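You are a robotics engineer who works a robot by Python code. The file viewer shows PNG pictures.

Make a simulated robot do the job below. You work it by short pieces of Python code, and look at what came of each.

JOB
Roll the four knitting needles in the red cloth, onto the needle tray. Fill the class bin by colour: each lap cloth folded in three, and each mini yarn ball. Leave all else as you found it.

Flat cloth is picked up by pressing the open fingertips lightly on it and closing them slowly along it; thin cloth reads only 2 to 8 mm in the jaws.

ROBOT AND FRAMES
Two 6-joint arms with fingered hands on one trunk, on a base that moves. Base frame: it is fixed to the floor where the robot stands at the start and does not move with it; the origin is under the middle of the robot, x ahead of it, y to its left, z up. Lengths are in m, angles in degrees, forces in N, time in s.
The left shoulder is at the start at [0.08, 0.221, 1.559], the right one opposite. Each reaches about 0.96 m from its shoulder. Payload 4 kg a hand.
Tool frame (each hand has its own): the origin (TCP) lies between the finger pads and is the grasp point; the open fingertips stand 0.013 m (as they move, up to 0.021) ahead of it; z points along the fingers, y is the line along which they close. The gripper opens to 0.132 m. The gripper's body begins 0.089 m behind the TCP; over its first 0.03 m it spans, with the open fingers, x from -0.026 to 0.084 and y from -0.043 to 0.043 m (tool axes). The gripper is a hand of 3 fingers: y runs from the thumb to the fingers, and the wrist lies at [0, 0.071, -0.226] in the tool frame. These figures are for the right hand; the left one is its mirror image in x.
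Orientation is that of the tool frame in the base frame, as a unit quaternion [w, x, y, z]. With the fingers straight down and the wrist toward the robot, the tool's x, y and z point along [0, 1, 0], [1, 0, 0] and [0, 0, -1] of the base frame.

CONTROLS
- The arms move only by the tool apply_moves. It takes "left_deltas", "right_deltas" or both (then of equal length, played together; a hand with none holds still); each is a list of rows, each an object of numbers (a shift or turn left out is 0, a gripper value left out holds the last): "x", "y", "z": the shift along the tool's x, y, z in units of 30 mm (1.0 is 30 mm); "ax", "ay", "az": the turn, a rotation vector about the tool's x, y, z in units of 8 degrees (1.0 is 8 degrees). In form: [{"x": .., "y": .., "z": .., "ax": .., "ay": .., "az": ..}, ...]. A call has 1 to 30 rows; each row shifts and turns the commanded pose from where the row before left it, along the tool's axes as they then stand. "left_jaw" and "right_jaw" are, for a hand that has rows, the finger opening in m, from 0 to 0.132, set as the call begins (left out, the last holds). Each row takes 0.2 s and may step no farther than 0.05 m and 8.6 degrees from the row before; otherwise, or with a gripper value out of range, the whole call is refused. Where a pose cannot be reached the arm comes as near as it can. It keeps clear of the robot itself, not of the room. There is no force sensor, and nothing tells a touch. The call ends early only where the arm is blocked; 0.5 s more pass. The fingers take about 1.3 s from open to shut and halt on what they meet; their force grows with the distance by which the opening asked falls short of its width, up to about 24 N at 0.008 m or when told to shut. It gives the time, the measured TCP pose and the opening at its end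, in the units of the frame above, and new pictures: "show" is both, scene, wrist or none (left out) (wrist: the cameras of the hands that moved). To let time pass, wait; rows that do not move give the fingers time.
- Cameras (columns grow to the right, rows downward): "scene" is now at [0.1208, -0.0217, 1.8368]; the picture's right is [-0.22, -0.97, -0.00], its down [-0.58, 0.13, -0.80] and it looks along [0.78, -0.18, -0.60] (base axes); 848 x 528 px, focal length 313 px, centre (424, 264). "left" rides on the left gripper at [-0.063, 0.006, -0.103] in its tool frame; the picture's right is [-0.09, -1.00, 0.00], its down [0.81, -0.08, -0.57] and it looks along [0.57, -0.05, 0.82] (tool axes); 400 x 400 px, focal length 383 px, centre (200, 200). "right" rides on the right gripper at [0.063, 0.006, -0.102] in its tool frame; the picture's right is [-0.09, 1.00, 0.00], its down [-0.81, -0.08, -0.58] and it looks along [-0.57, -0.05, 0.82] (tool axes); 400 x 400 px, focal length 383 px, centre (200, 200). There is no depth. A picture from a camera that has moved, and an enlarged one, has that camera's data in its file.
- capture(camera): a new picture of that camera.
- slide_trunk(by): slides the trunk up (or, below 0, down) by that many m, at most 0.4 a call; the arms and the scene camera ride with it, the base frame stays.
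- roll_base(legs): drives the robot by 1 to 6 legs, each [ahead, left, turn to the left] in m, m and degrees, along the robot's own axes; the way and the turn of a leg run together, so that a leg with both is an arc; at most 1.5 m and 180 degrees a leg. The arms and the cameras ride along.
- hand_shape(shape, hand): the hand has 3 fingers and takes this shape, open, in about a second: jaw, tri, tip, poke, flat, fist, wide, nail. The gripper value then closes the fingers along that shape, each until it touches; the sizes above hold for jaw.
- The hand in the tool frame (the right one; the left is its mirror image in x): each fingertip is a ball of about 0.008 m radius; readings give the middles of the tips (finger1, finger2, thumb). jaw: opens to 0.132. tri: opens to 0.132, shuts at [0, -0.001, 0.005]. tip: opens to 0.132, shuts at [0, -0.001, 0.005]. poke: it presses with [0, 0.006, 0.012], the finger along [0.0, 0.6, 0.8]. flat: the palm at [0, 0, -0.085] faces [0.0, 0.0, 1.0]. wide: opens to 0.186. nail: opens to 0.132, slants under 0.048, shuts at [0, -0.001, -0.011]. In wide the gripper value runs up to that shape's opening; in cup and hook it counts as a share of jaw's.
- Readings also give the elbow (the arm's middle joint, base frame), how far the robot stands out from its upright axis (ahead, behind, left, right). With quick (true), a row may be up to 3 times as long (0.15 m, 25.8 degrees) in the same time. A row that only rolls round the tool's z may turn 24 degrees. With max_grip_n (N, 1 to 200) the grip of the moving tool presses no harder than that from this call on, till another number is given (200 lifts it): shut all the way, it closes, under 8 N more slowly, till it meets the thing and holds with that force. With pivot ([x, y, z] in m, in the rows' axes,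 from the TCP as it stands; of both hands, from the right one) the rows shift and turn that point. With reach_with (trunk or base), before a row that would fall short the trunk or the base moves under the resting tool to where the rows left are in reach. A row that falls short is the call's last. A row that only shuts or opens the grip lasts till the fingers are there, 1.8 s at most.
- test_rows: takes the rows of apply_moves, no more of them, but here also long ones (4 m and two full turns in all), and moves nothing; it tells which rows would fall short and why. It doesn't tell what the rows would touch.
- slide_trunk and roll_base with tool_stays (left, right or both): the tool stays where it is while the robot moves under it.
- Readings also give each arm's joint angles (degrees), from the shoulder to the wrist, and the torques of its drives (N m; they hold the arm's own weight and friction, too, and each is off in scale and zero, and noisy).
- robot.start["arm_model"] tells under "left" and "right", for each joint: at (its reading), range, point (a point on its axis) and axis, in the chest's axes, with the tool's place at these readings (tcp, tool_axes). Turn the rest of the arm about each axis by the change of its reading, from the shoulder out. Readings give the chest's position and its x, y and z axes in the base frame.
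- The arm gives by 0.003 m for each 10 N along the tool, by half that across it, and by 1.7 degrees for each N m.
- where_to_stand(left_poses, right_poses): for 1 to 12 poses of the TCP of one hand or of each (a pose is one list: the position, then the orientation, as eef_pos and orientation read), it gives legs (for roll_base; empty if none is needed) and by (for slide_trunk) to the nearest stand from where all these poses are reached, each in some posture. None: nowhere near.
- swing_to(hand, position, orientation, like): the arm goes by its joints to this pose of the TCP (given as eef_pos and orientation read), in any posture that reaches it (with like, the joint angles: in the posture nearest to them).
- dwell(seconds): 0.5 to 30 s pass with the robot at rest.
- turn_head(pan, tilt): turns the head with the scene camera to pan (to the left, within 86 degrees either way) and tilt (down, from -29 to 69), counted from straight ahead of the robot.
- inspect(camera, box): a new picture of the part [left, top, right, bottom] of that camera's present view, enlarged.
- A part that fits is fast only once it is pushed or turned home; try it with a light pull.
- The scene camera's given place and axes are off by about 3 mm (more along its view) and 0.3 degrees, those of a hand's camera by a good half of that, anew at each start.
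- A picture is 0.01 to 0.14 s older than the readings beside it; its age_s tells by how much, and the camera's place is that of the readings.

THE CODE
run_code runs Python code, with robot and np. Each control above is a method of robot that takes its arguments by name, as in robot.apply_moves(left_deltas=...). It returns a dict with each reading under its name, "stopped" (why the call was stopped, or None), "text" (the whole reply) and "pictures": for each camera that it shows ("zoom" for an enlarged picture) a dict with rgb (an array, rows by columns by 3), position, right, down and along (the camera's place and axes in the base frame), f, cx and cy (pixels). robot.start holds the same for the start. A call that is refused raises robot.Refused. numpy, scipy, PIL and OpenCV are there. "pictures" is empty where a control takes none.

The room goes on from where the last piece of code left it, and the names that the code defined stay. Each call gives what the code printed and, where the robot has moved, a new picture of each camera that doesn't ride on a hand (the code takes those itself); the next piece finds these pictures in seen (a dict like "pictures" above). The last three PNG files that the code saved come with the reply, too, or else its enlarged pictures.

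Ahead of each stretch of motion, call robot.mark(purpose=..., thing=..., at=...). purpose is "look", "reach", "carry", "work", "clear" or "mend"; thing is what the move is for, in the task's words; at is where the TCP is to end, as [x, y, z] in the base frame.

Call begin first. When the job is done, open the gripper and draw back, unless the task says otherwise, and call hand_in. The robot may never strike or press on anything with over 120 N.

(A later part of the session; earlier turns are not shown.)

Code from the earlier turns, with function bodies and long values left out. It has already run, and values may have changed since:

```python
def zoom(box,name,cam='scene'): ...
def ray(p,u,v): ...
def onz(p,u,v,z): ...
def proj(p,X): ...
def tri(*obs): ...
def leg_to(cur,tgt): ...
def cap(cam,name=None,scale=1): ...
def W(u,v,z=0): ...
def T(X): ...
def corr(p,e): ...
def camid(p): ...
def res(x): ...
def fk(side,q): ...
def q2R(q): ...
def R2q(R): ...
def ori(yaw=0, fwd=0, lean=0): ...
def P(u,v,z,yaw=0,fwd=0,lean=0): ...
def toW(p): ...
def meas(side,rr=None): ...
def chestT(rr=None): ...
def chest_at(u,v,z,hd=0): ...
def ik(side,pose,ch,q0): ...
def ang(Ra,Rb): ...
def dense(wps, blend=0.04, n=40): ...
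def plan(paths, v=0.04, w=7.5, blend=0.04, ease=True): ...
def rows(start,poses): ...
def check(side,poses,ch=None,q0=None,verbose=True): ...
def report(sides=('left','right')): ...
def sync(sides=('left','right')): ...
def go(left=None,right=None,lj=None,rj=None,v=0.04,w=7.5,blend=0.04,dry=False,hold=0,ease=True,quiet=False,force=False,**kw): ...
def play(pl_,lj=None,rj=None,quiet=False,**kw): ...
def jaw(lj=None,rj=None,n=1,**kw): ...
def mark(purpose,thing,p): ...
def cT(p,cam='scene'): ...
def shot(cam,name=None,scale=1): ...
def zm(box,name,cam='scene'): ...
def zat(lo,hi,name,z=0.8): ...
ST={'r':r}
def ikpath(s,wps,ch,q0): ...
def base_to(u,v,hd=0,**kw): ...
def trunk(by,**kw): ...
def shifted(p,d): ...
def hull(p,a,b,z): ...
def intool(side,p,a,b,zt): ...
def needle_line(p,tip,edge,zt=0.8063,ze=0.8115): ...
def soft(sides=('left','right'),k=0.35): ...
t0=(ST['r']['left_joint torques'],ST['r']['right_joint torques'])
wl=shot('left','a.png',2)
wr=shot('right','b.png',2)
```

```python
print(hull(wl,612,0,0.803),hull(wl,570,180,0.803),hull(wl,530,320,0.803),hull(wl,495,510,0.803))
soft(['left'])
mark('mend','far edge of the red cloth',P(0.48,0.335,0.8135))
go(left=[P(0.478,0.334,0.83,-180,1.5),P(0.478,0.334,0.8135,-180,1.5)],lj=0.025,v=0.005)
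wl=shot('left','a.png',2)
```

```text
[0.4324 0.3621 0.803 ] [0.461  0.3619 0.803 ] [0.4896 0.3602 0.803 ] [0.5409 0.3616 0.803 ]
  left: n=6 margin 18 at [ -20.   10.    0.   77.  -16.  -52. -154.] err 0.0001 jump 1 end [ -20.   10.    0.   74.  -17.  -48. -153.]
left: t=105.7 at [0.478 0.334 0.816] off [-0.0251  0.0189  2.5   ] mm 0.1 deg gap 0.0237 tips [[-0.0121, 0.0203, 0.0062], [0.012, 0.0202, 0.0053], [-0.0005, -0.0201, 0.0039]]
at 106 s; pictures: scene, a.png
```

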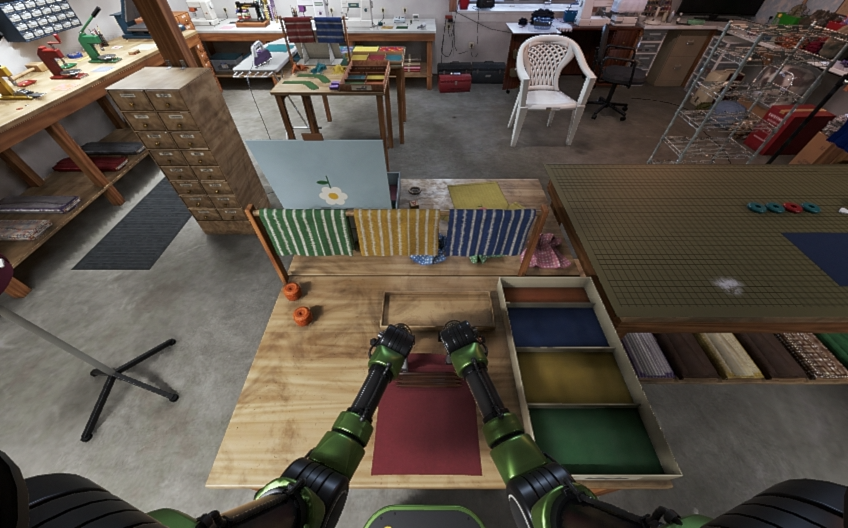

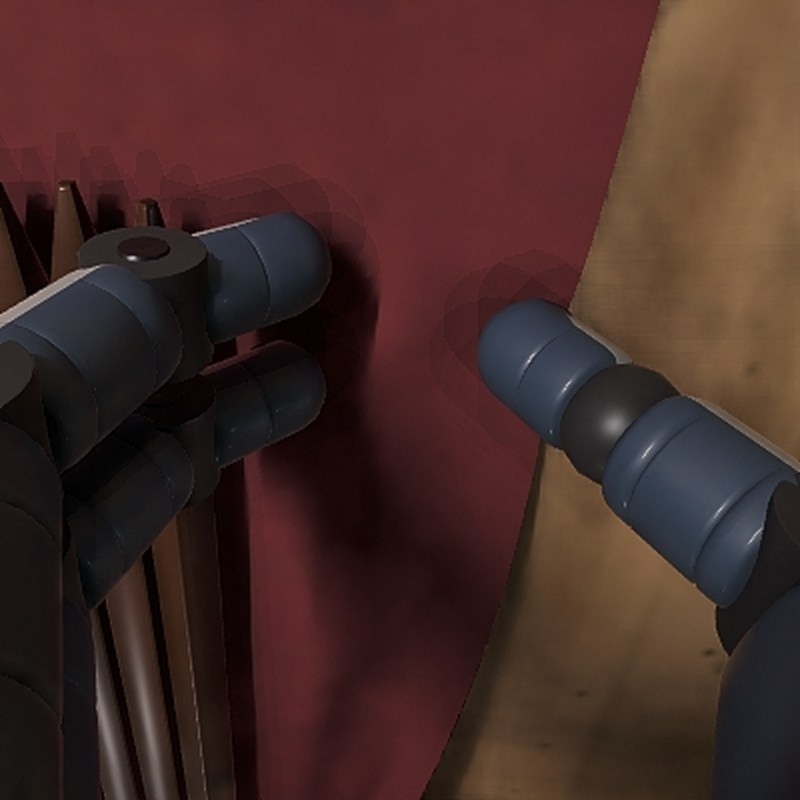

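```python
jaw(lj=0.0,max_grip_n=7)
wl=shot('left','a.png',2)
go(left=[P(0.478,0.332,0.835,-180,1.5)],v=0.008)
wl=shot('left','b.png',2); wr=shot('right','c.png',2)
```

```text
left: t=108.8 at [0.4782 0.3341 0.816 ] off [0.1864 0.0916 2.5   ] mm 0.1 deg gap 0.0001 tips [[-0.0121, 0.0062, 0.0057], [0.0127, 0.0055, 0.006], [-0.0003, -0.0092, 0.004]]
  left: n=4 margin 18 at [ -20.    9.    0.   79.  -16.  -52. -154.] err 0.0001 jump 2 end [ -20.    9.    0.   79.  -16.  -52. -154.]
left: t=110.6 at [0.477  0.3322 0.8349] off [-0.9702  0.2282 -0.1   ] mm 0.2 deg gap 0.0001 tips [[-0.0123, 0.0011, 0.0058], [0.0122, 0.0022, 0.0058], [0.0002, -0.0051, 0.0054]]
at 111 s; pictures: scene, a.png, b.png, c.png
```

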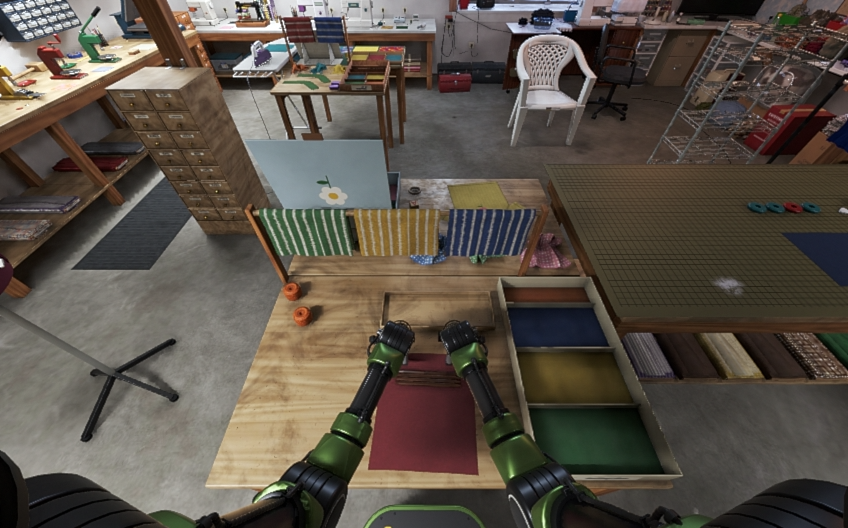

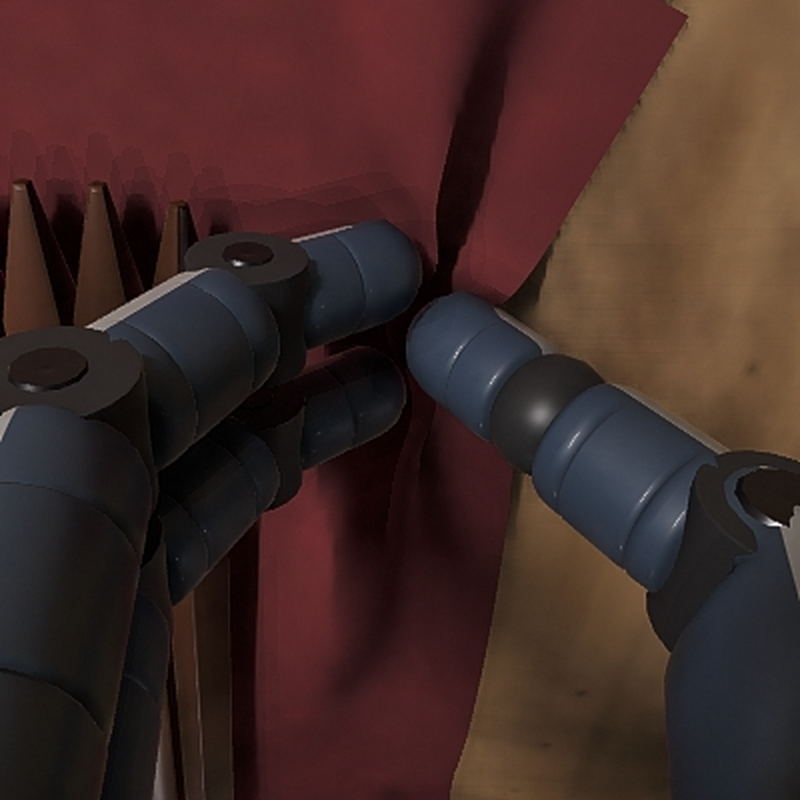

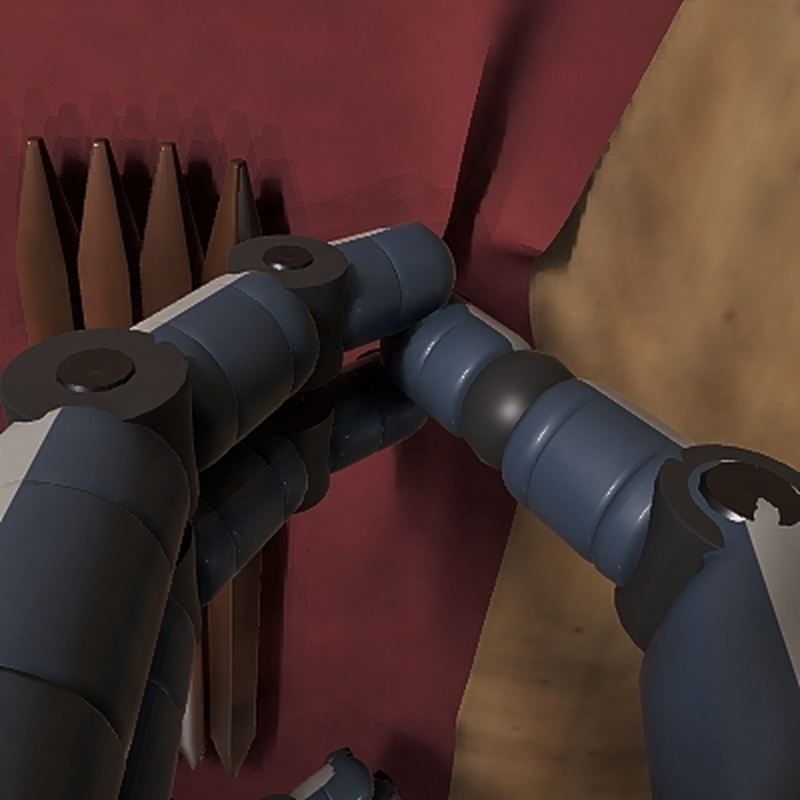

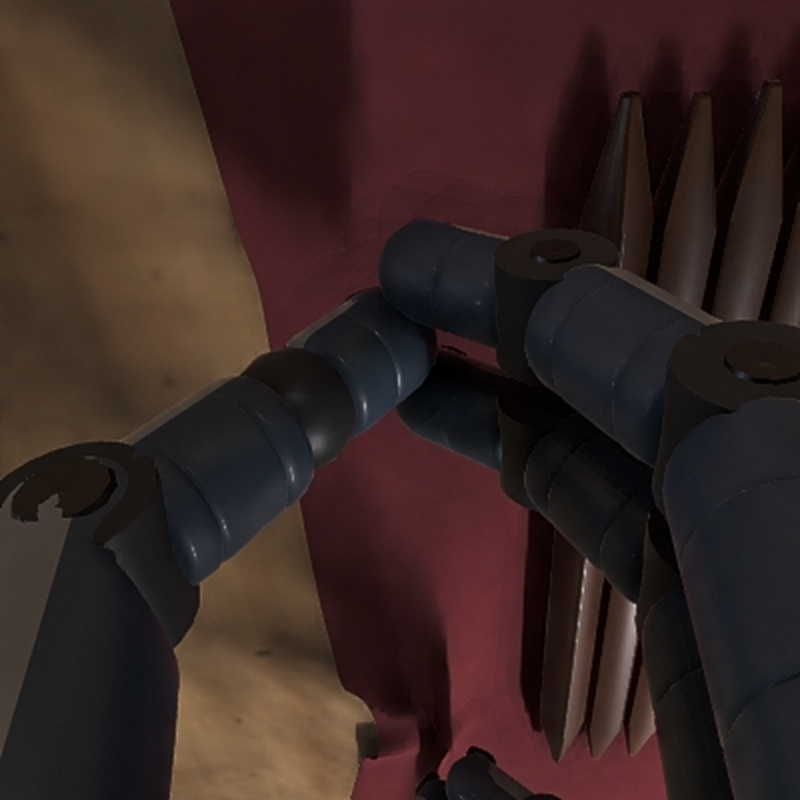

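```python
zoom([150,300,300,400],'a.png','right')
zoom([130,300,280,400],'b.png','left')
zh=zat((0.38,0.0),(0.73,0.40),'c.png')
print(ST['r']['left_finger_gap'],robot.capture(camera='left')['text'])
```

```text
0.0001 taken
at 114 s; pictures: a.png, b.png, c.png
```

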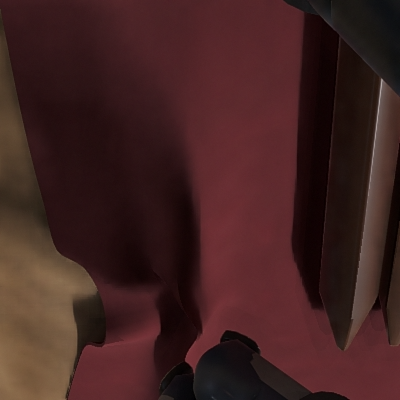

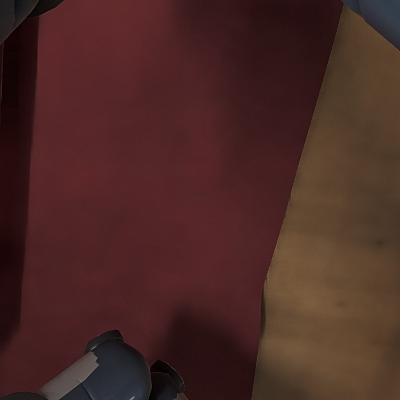

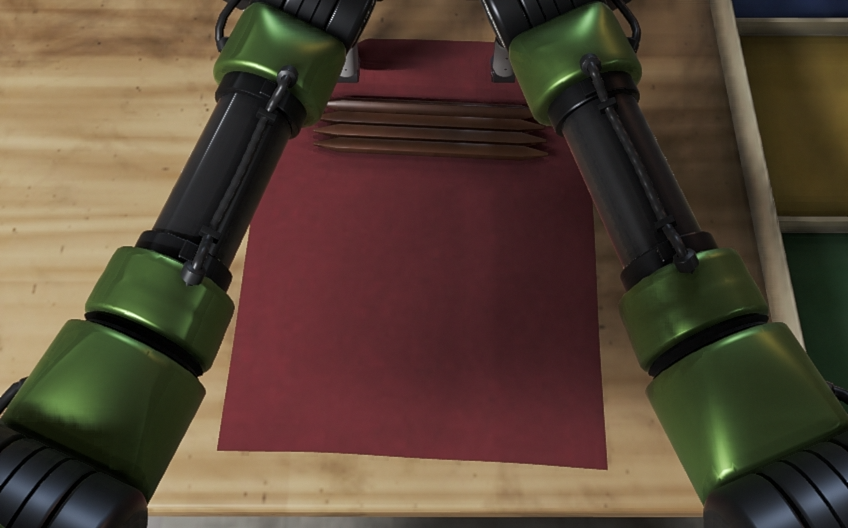

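```python
print('needles L',[hull(wl,*p,0.808) for p in ((35,140),(100,141),(167,144),(237,161))])
print('needles R',[hull(wr,*p,0.808) for p in ((629,94),(703,95),(770,84))])
print('near corners',onz(zh,217,451,0.803),onz(zh,607,470,0.803),'far edge',hull(wr,170,0,0.803),hull(wr,265,320,0.803),hull(wr,330,640,0.803),hull(wl,683,0,0.803))
soft()
mark('mend','the four knitting needles',P(0.622,0.245,0.818))
go(left=[P(0.482,0.315,0.84,-180,0),P(0.485,0.283,0.836,-180,0)],right=[P(0.626,0.313,0.84,180,0),P(0.623,0.278,0.836,180,0)],lj=0.072,rj=0.072,v=0.014,hold=1,max_grip_n=200)
wl=shot('left','a.png',2); wr=shot('right','b.png',2)
```

```text
needles L [array([0.4579, 0.2664, 0.808 ]), array([0.457 , 0.2774, 0.808 ]), array([0.4564, 0.2887, 0.808 ]), array([0.4581, 0.3004, 0.808 ])]
needles R [array([0.6582, 0.2921, 0.808 ]), array([0.6568, 0.2799, 0.808 ]), array([0.6574, 0.2691, 0.808 ])]
near corners [0.4052 0.0431 0.803 ] [0.6839 0.0335 0.803 ] far edge [0.6786 0.364  0.803 ] [0.6208 0.3604 0.803 ] [0.5202 0.3623 0.803 ] [0.4277 0.3693 0.803 ]
  left: n=6 margin 18 at [ -21.    8.    0.   80.  -16.  -52. -154.] err 0.0001 jump 3 end [ -24.    1.    0.   88.  -19.  -53. -150.]
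  right: n=6 margin 17 at [ -19.    7.    0.   81.  -15.  -52. -155.] err 0.0001 jump 3 end [ -23.   -0.    0.   89.  -18.  -53. -151.]
left: t=115.3 at [0.4837 0.282  0.8373] off [-1.2544 -1.0012  1.3   ] mm 0.3 deg gap 0.0712 tips [[-0.0122, 0.0442, 0.0067], [0.012, 0.0439, 0.0049], [0.0003, -0.0448, 0.0039]]
right: t=115.3 at [0.6238 0.2783 0.8346] off [ 0.7925  0.3446 -1.4   ] mm 0.2 deg gap 0.0721 tips [[0.0125, 0.044, 0.0057], [-0.0122, 0.043, 0.005], [0.0004, -0.0448, 0.0036]]
at 115 s; pictures: scene, a.png, b.png
```

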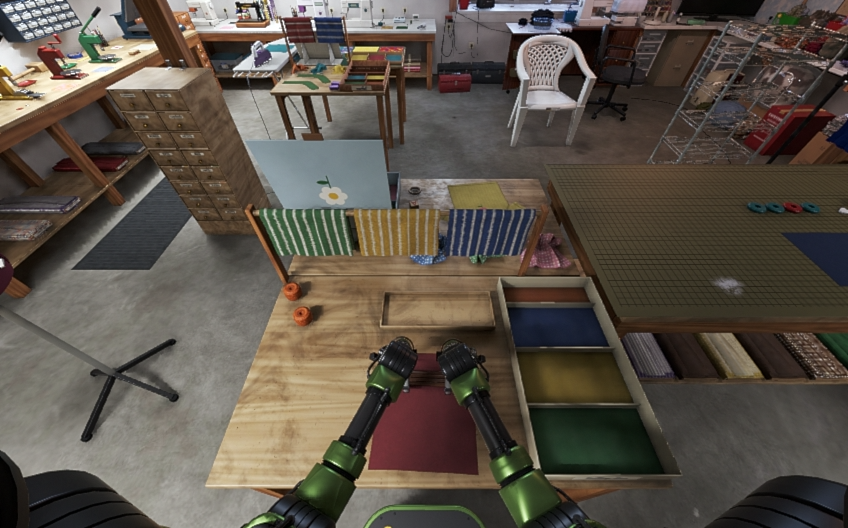

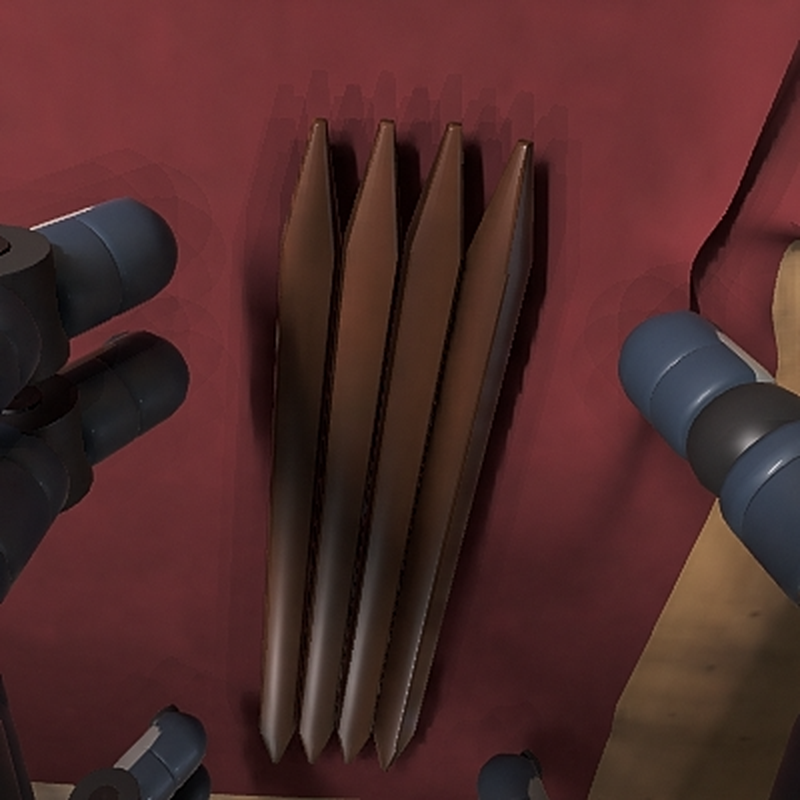

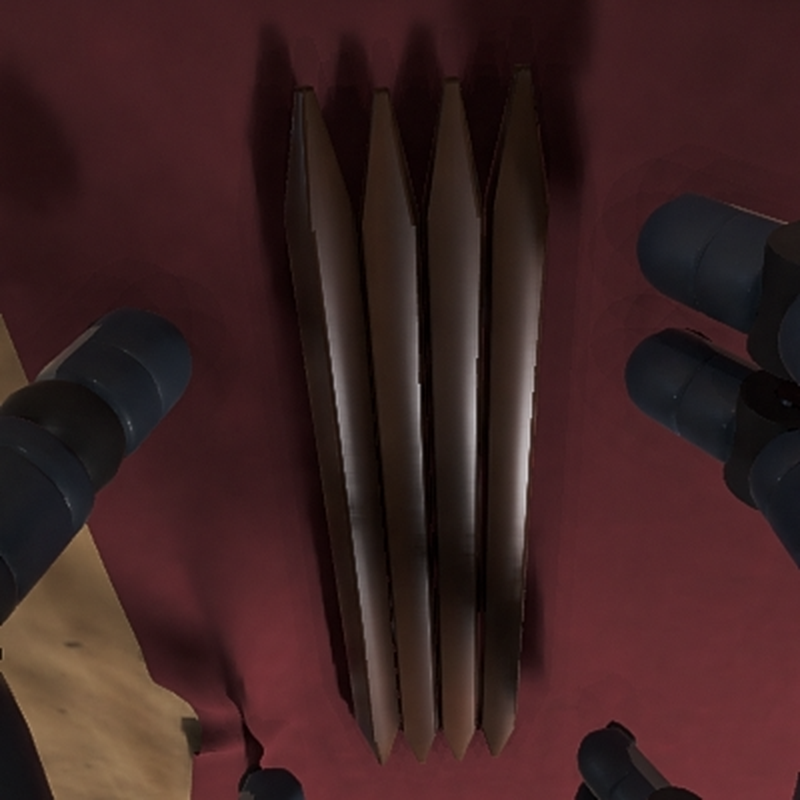

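```python
soft()
go(left=[P(0.487,0.277,0.8185,-180),P(0.487,0.234,0.8185,-180)],right=[P(0.623,0.270,0.8185,180),P(0.623,0.228,0.8185,180)],v=0.007,blend=0.003)
wl=shot('left','a.png',2); wr=shot('right','b.png',2)
zh=zat((0.38,0.0),(0.73,0.40),'c.png')
```

```text
left: n=10 margin 22 at [ -24.    1.    0.   88.  -19.  -53. -150.] err 0.0001 jump 1 end [ -28.   -5.    0.   92.  -22.  -52. -144.]
  right: n=10 margin 21 at [ -23.   -0.    0.   89.  -18.  -52. -151.] err 0.0001 jump 1 end [ -26.   -7.    0.   93.  -21.  -52. -146.]
left: t=117.7 at [0.4885 0.235  0.8167] off [ 1.466   0.9613 -1.8   ] mm 0.2 deg gap 0.0716 tips [[-0.0122, 0.0442, 0.0067], [0.012, 0.0439, 0.0049], [0.0003, -0.0448, 0.0039]]
right: t=117.7 at [0.6219 0.2281 0.8204] off [-1.0625  0.149   1.9   ] mm 0.2 deg gap 0.0714 tips [[0.0125, 0.044, 0.0057], [-0.0122, 0.043, 0.005], [0.0004, -0.0448, 0.0036]]
at 118 s; pictures: scene, a.png, b.png, c.png
```

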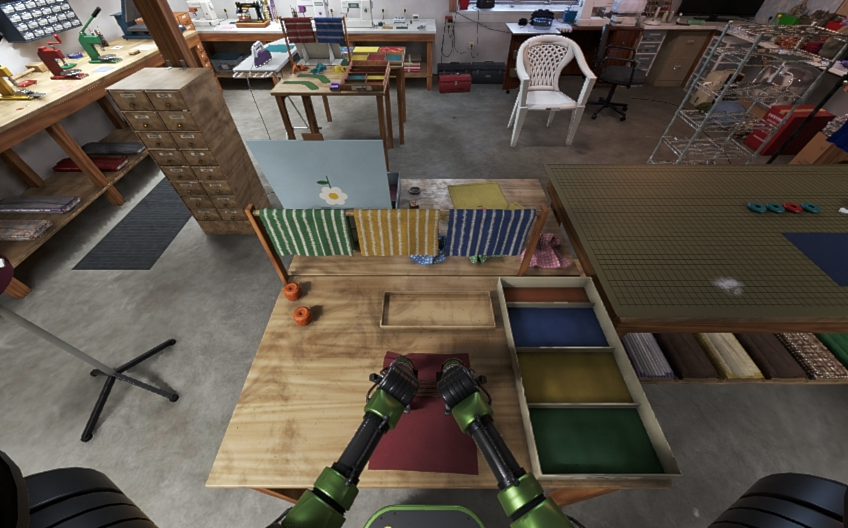

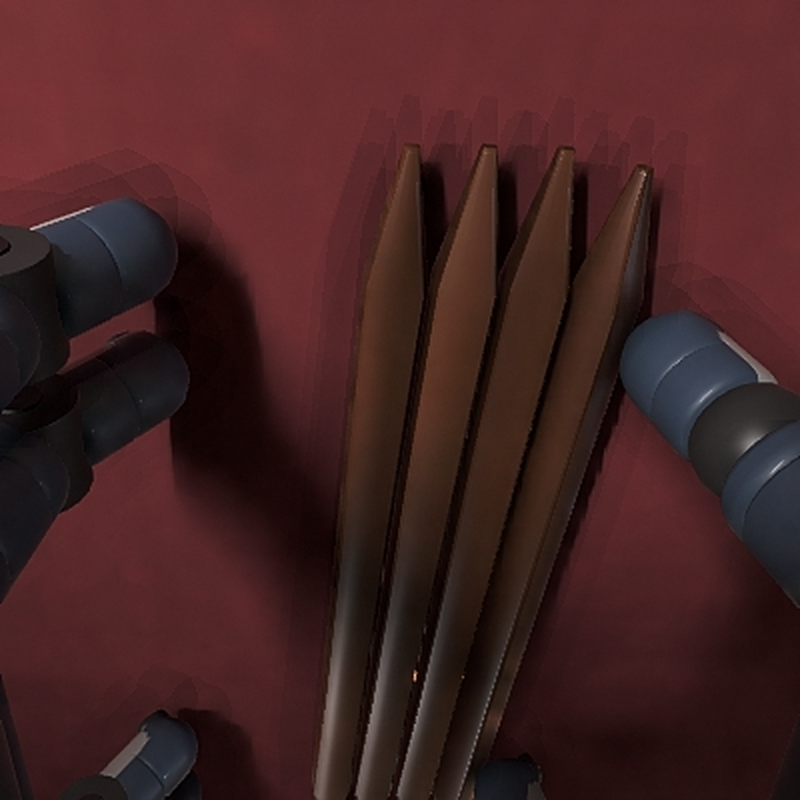

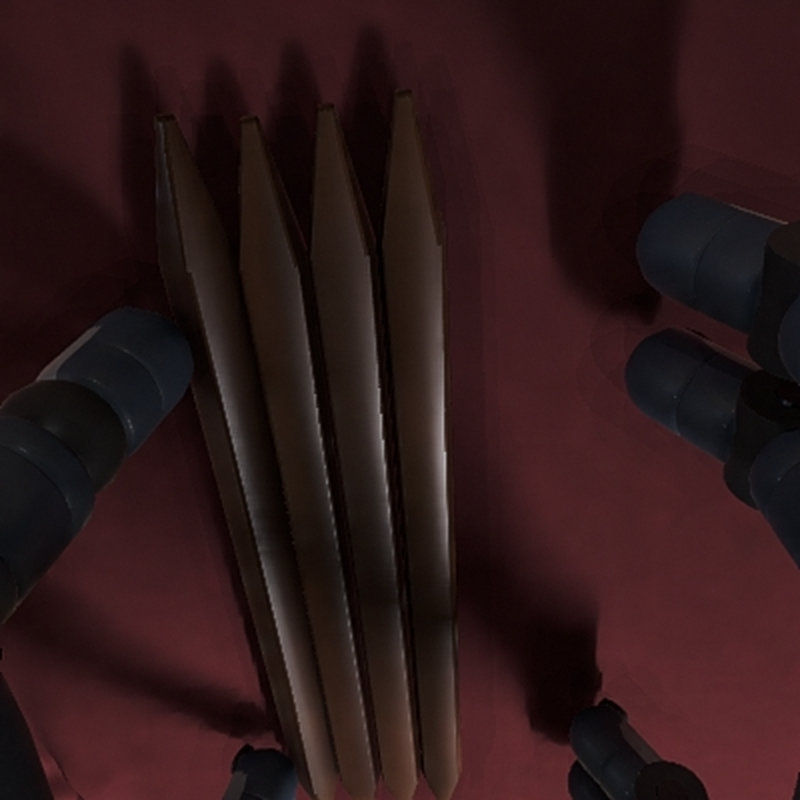

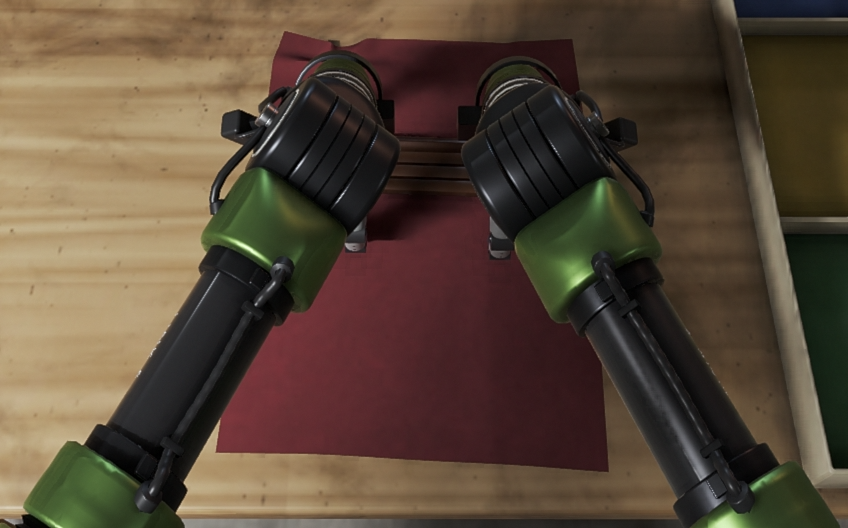

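```python
soft()
mark('reach','far edge of the red cloth',P(0.625,0.32,0.8135))
go(left=[P(0.487,0.239,0.842,-180),P(0.483,0.31,0.845,-180,1),P(0.483,0.32,0.832,-180,1.5)],right=[P(0.623,0.233,0.843,180),P(0.625,0.31,0.845,180,1),P(0.625,0.32,0.832,180,1.5)],v=0.02,blend=0.012)
wl=shot('left','a.png',2); wr=shot('right','b.png',2)
```

```text
left: n=7 margin 19 at [ -22.    6.    0.   83.  -17.  -53. -153.] err 0.0002 jump 4 end [ -21.    7.    0.   80.  -17.  -52. -153.]
  right: n=7 margin 18 at [ -20.    7.    0.   81.  -16.  -52. -154.] err 0.0002 jump 4 end [ -20.    7.    0.   81.  -16.  -52. -154.]
left: t=119.6 at [0.4822 0.318  0.8317] off [-0.804  -1.9799 -0.3   ] mm 0.1 deg gap 0.0716 tips [[-0.0122, 0.0442, 0.0067], [0.012, 0.0439, 0.0049], [0.0003, -0.0448, 0.0039]]
right: t=119.6 at [0.6242 0.3203 0.8299] off [-0.7608  0.2536 -2.1   ] mm 0.2 deg gap 0.0713 tips [[0.0125, 0.044, 0.0057], [-0.0122, 0.043, 0.005], [0.0004, -0.0448, 0.0036]]
at 120 s; pictures: scene, a.png, b.png
```

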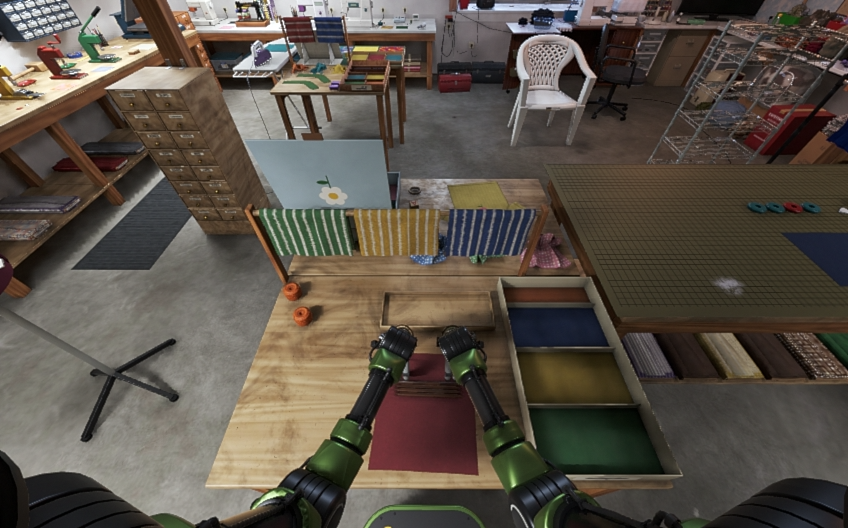

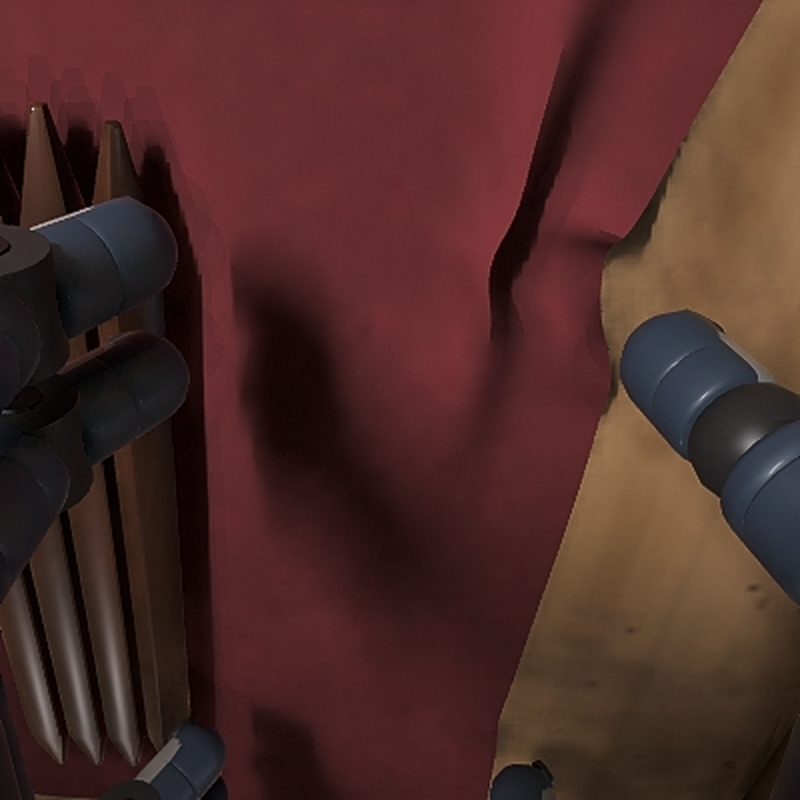

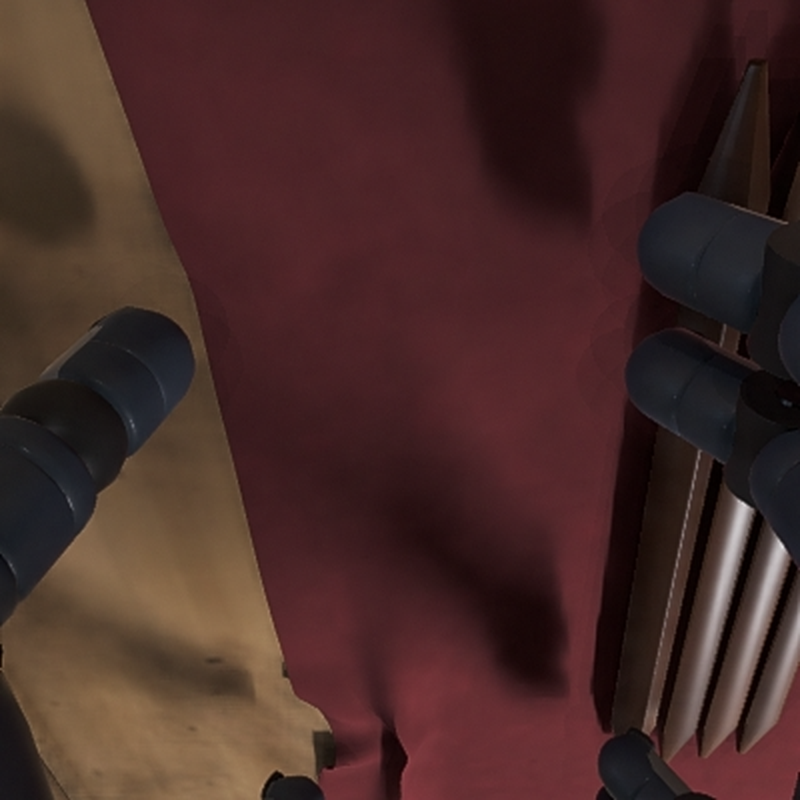

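```python
print('L edge',[hull(wl,*p,0.804) for p in ((680,150),(605,260),(606,350),(600,420),(550,580))],'needle',hull(wl,112,122,0.81))
print('R edge',[hull(wr,*p,0.803) for p in ((86,0),(188,275),(230,450))],'needle',hull(wr,757,61,0.81))
soft()
go(left=[P(0.488,0.319,0.826,-180,1.5),P(0.488,0.319,0.8135,-180,1.5)],right=[P(0.625,0.3185,0.826,180,1.5),P(0.625,0.3185,0.8135,180,1.5)],lj=0.05,rj=0.05,v=0.005)
wl=shot('left','a.png',2); wr=shot('right','b.png',2)
```

```text
L edge [array([0.4554, 0.3625, 0.804 ]), array([0.4762, 0.3549, 0.804 ]), array([0.495 , 0.3598, 0.804 ]), array([0.5119, 0.3627, 0.804 ]), array([0.5614, 0.3622, 0.804 ])] needle [0.4583 0.2696 0.81  ]
R edge [array([0.6753, 0.364 , 0.803 ]), array([0.629 , 0.3602, 0.803 ]), array([0.5872, 0.3616, 0.803 ])] needle [0.6581 0.2631 0.81  ]
  left: n=6 margin 19 at [ -21.    7.    0.   80.  -17.  -52. -153.] err 0.0000 jump 1 end [ -22.    8.    0.   76.  -18.  -49. -151.]
  right: n=6 margin 18 at [ -20.    7.    0.   80.  -16.  -52. -154.] err 0.0000 jump 1 end [ -20.    7.    0.   78.  -17.  -49. -153.]
left: t=121.3 at [0.4882 0.3205 0.8144] off [0.1701 1.4514 0.9   ] mm 0.2 deg gap 0.0491 tips [[-0.0114, 0.0331, 0.0048], [0.0121, 0.0318, 0.0055], [0.0, -0.0342, 0.0036]]
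right: t=121.3 at [0.6257 0.3185 0.8143] off [0.7259 0.042  0.8   ] mm 0.2 deg gap 0.0494 tips [[0.0122, 0.0325, 0.0052], [-0.0114, 0.0324, 0.0044], [0.0004, -0.0333, 0.0041]]
at 121 s; pictures: scene, a.png, b.png
```

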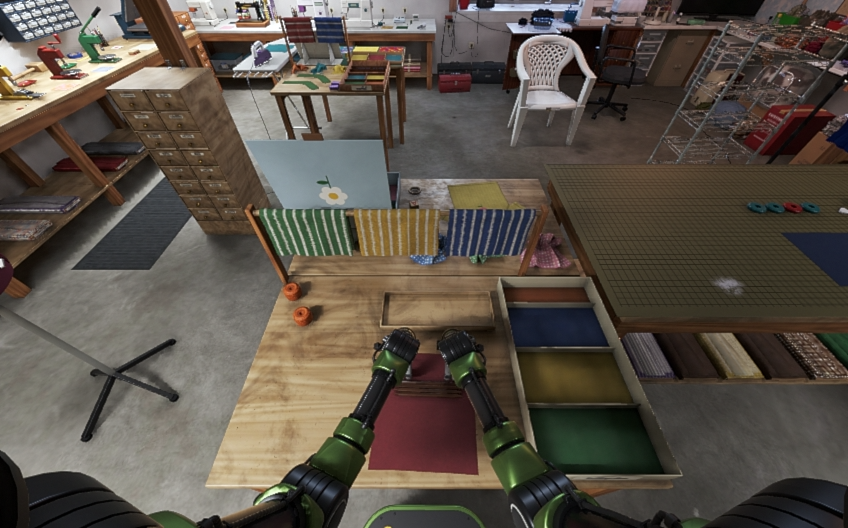

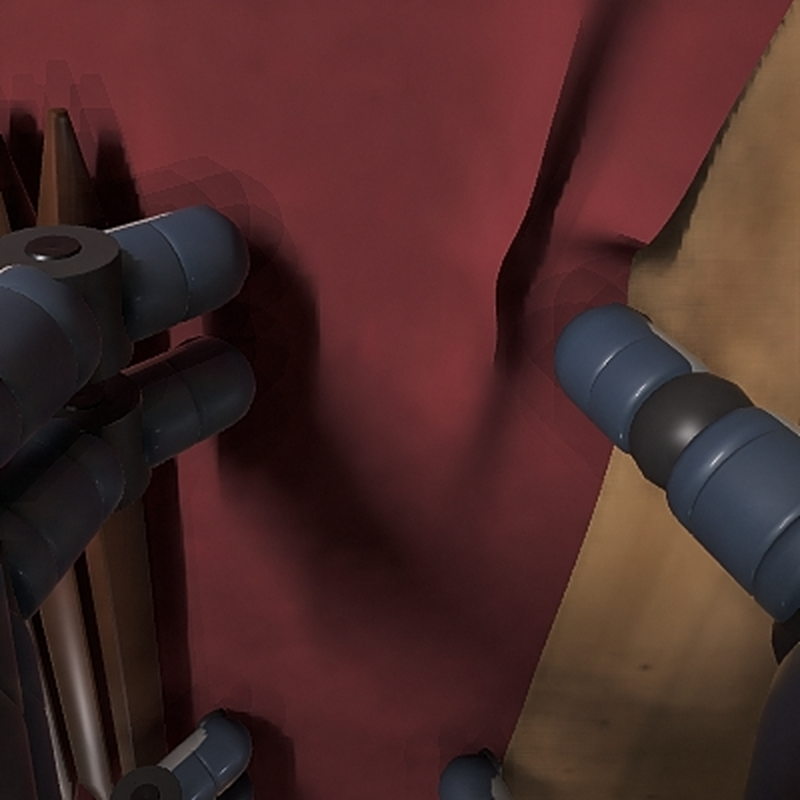

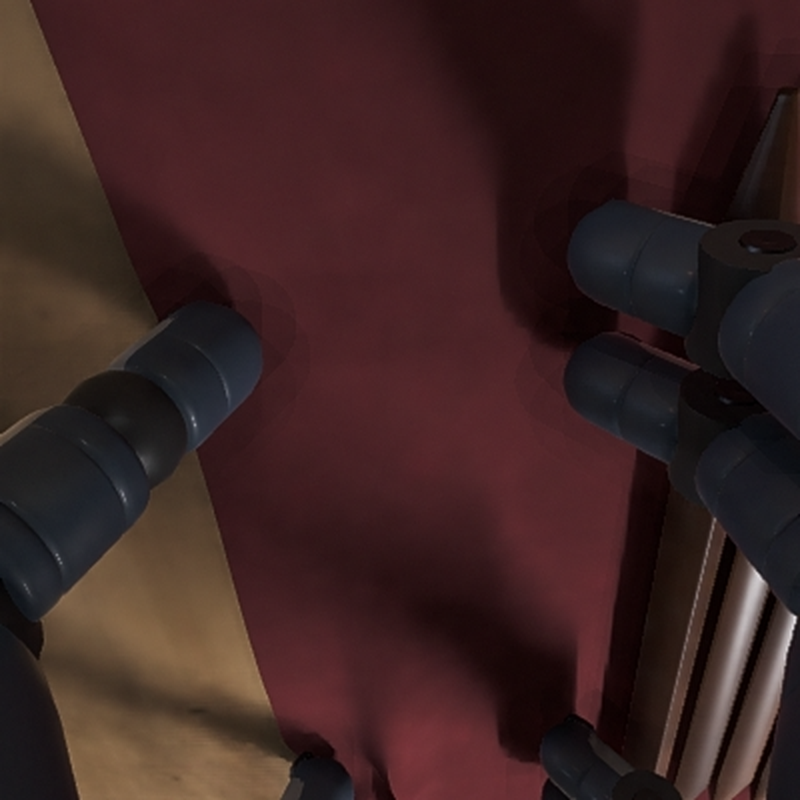

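```python
go(left=[P(0.488,0.319,0.8125,-180,1.5)],right=[P(0.625,0.3185,0.8125,180,1.5)],lj=0.0,rj=0.0,max_grip_n=7,hold=7)
wl=shot('left','a.png',2); wr=shot('right','b.png',2)
```

```text
left: n=8 margin 21 at [ -22.    8.    0.   76.  -18.  -49. -151.] err 0.0000 jump 1 end [ -22.    8.    0.   76.  -18.  -49. -151.]
  right: n=8 margin 19 at [ -20.    7.    0.   78.  -17.  -49. -153.] err 0.0000 jump 1 end [ -20.    7.    0.   78.  -17.  -49. -153.]
left: t=123.5 at [0.4899 0.3196 0.8156] off [1.8749 0.6186 3.1   ] mm 0.2 deg gap 0.0 tips [[-0.0121, 0.0061, 0.0064], [0.0115, 0.0092, 0.0049], [0.0006, -0.0074, 0.0044]]
right: t=123.5 at [0.6258 0.3201 0.8164] off [0.8384 1.6411 3.9   ] mm 0.4 deg gap 0.0002 tips [[0.0123, 0.004, 0.0064], [-0.0121, 0.0051, 0.0065], [-0.0001, -0.0089, 0.0051]]
at 124 s; pictures: scene, a.png, b.png
```

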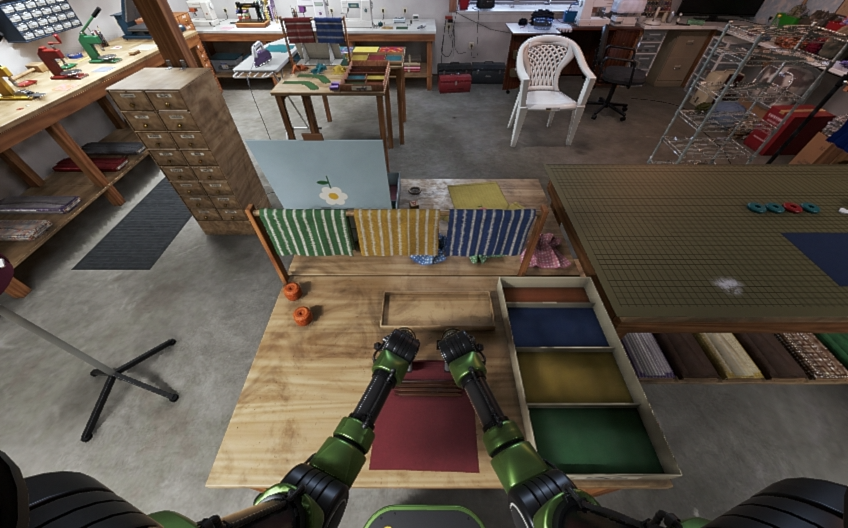

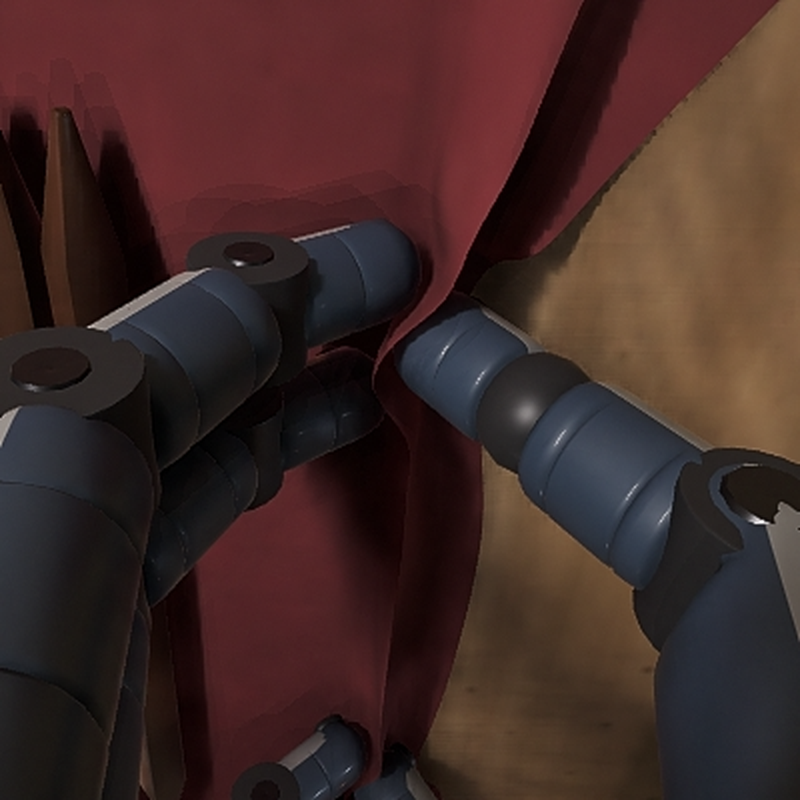

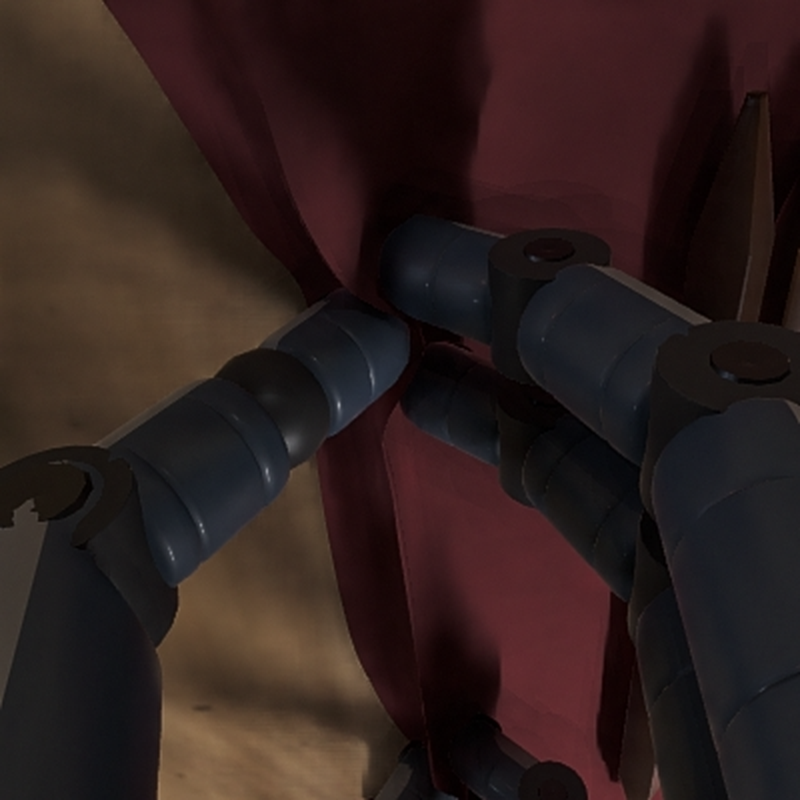

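```python
mark('work','red cloth',P(0.625,0.236,0.834))
def both(pts,ul,ur,dvl=0,dvr=0):
    return dict(left=[P(ul,p[0]+dvl,p[1],-180,p[2] if len(p)>2 else 0) for p in pts],right=[P(ur,p[0]+dvr,p[1],180,p[2] if len(p)>2 else 0) for p in pts])
go(**both([(0.315,0.835,0),(0.296,0.856,-3),(0.27,0.861,-6),(0.247,0.852,-10),(0.238,0.841,-12)],0.488,0.625,0.002,-0.002),v=0.014,blend=0.012)
wl=shot('left','a.png',2); wr=shot('right','b.png',2)
zh=zat((0.38,0.1),(0.73,0.40),'c.png')
```

```text
left: n=10 margin 21 at [ -22.    6.    0.   81.  -18.  -51. -151.] err 0.0000 jump 4 end [ -31.  -11.    0.   98.  -35.  -45. -133.]
  right: n=10 margin 19 at [ -21.    5.    0.   83.  -17.  -51. -153.] err 0.0000 jump 4 end [ -29.  -12.    0.   99.  -34.  -44. -135.]
left: t=126.5 at [0.4898 0.2421 0.842 ] off [1.828  2.1442 1.    ] mm 0.3 deg gap 0.0 tips [[-0.0121, 0.0061, 0.0064], [0.0123, 0.0065, 0.0053], [0.0004, -0.006, 0.0053]]
right: t=126.5 at [0.6257 0.2364 0.8424] off [0.6653 0.4287 1.4   ] mm 0.4 deg gap 0.0002 tips [[0.0118, 0.0038, 0.0055], [-0.012, 0.0041, 0.0066], [0.0003, -0.0079, 0.0032]]
at 127 s; pictures: scene, a.png, b.png, c.png
```

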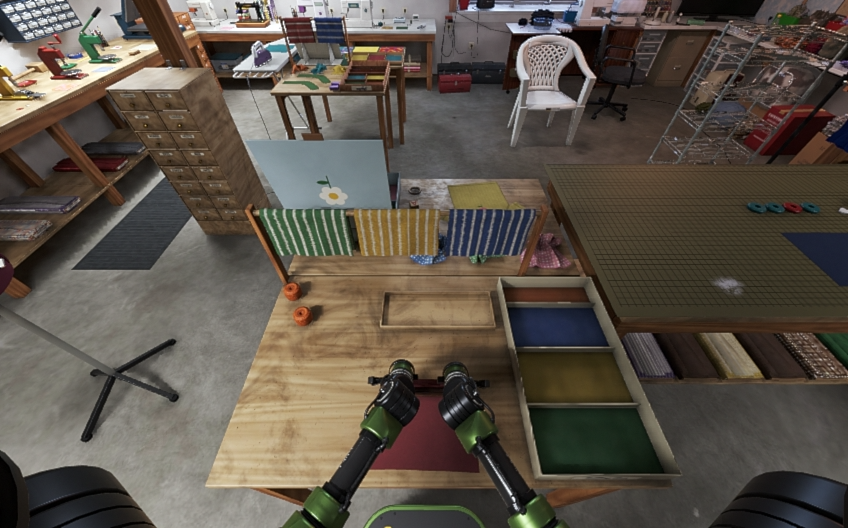

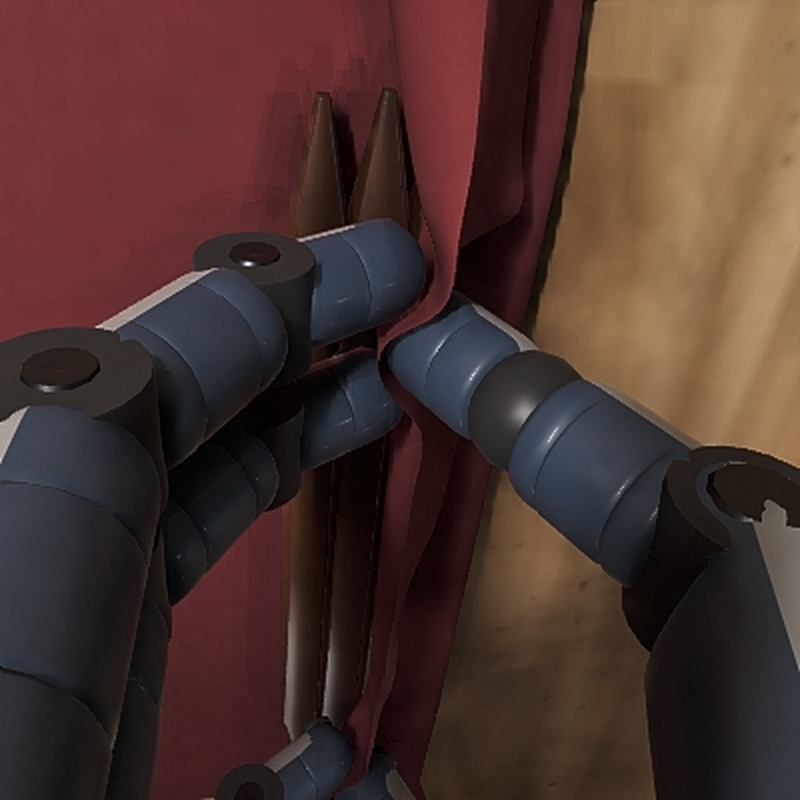

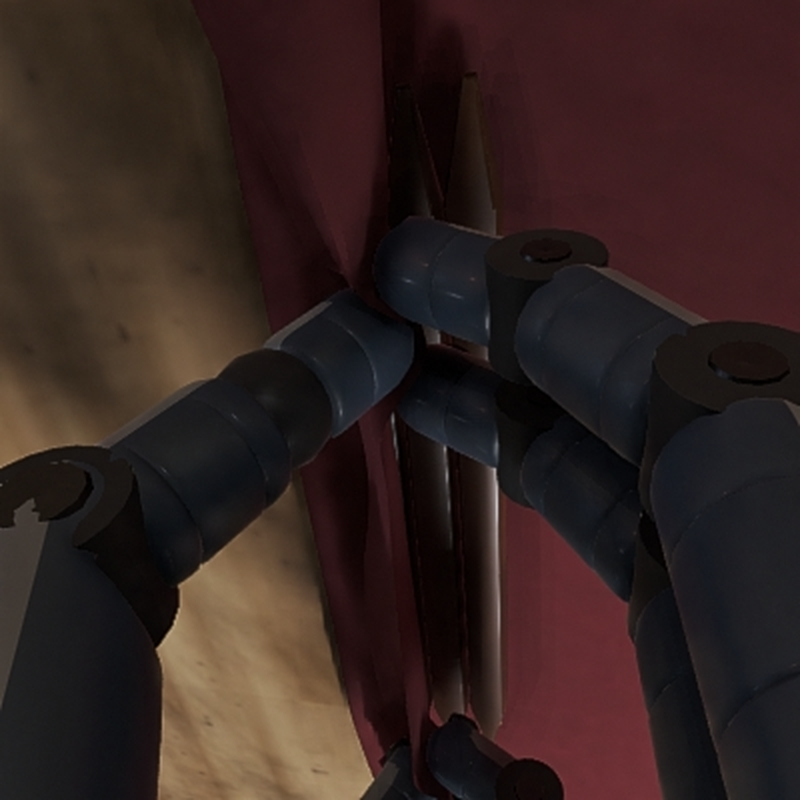

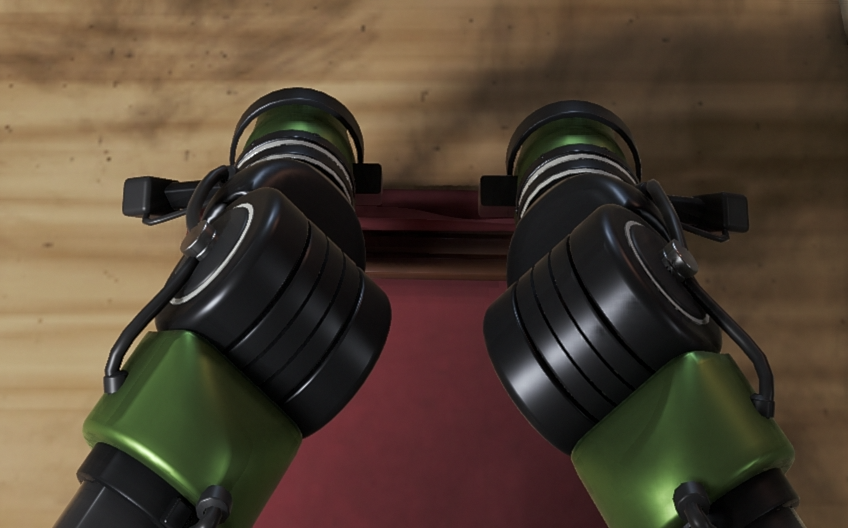

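```python
print('L fold',[hull(wl,*p,0.811) for p in ((584,0),(530,330),(440,720))],'needles',hull(wl,322,93,0.808),hull(wl,390,90,0.808))
print('R fold',[hull(wr,*p,0.811) for p in ((192,0),(218,70),(270,330),(345,700))],'needles',hull(wr,470,73,0.808),hull(wr,403,87,0.808))
```

```text
L fold [array([0.4412, 0.276 , 0.811 ]), array([0.5035, 0.2791, 0.811 ]), array([0.646 , 0.2774, 0.811 ])] needles [0.4583 0.2339 0.808 ] [0.4573 0.2455 0.808 ]
R fold [array([0.6736, 0.2736, 0.811 ]), array([0.6626, 0.2717, 0.811 ]), array([0.611 , 0.2727, 0.811 ]), array([0.4789, 0.2748, 0.811 ])] needles [0.6594 0.2286 0.808 ] [0.6577 0.2401 0.808 ]
at 127 s; pictures: none, as the robot has not moved
```

```python
go(**both([(0.232,0.836,-12),(0.229,0.830,-12)],0.488,0.625,0.002,-0.002),v=0.006,blend=0.005)
wl=shot('left','c.png',2)
go(**both([(0.216,0.828,-12),(0.178,0.826,-10),(0.165,0.845,-5)],0.488,0.625,0.002,-0.002),lj=0.028,rj=0.028,v=0.009,blend=0.008,max_grip_n=200)
wl=shot('left','a.png',2); wr=shot('right','b.png',2)
```

```text
left: n=4 margin 39 at [ -31.  -11.    0.   97.  -35.  -45. -133.] err 0.0000 jump 1 end [ -32.  -11.    0.   96.  -37.  -44. -131.]
  right: n=4 margin 37 at [ -29.  -12.    0.   99.  -34.  -44. -135.] err 0.0000 jump 1 end [ -30.  -13.    0.   98.  -36.  -43. -133.]
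left: t=128.1 at [0.4882 0.2318 0.8314] off [0.2411 0.7629 1.4   ] mm 0.3 deg gap 0.0 tips [[-0.0121, 0.0061, 0.0064], [0.0123, 0.0065, 0.0053], [0.0004, -0.006, 0.0053]]
right: t=128.1 at [0.6262 0.2259 0.831 ] off [ 1.1732 -1.1313  1.    ] mm 0.4 deg gap 0.0002 tips [[0.0118, 0.0038, 0.0055], [-0.012, 0.0041, 0.0066], [0.0003, -0.0079, 0.0032]]
  left: n=10 margin 38 at [ -36.  -17.    0.  105.  -31.  -54. -134.] err 0.0001 jump 3 end [ -36.  -17.    0.  105.  -31.  -54. -134.]
  right: n=10 margin 37 at [ -34.  -18.    0.  107.  -30.  -53. -135.] err 0.0001 jump 3 end [ -34.  -18.    0.  107.  -30.  -53. -135.]
left: t=130.5 at [0.4876 0.1687 0.8475] off [-0.4058  1.6944  2.5   ] mm 0.4 deg gap 0.03 tips [[-0.012, 0.0223, 0.005], [0.0116, 0.0222, 0.0054], [0.0001, -0.0233, 0.0036]]
right: t=130.5 at [0.6246 0.1642 0.8466] off [-0.3921  1.2343  1.6   ] mm 0.3 deg gap 0.0302 tips [[0.0122, 0.022, 0.0053], [-0.0111, 0.0223, 0.0045], [0.0002, -0.0227, 0.004]]
at 130 s; pictures: scene, c.png, a.png, b.png
```

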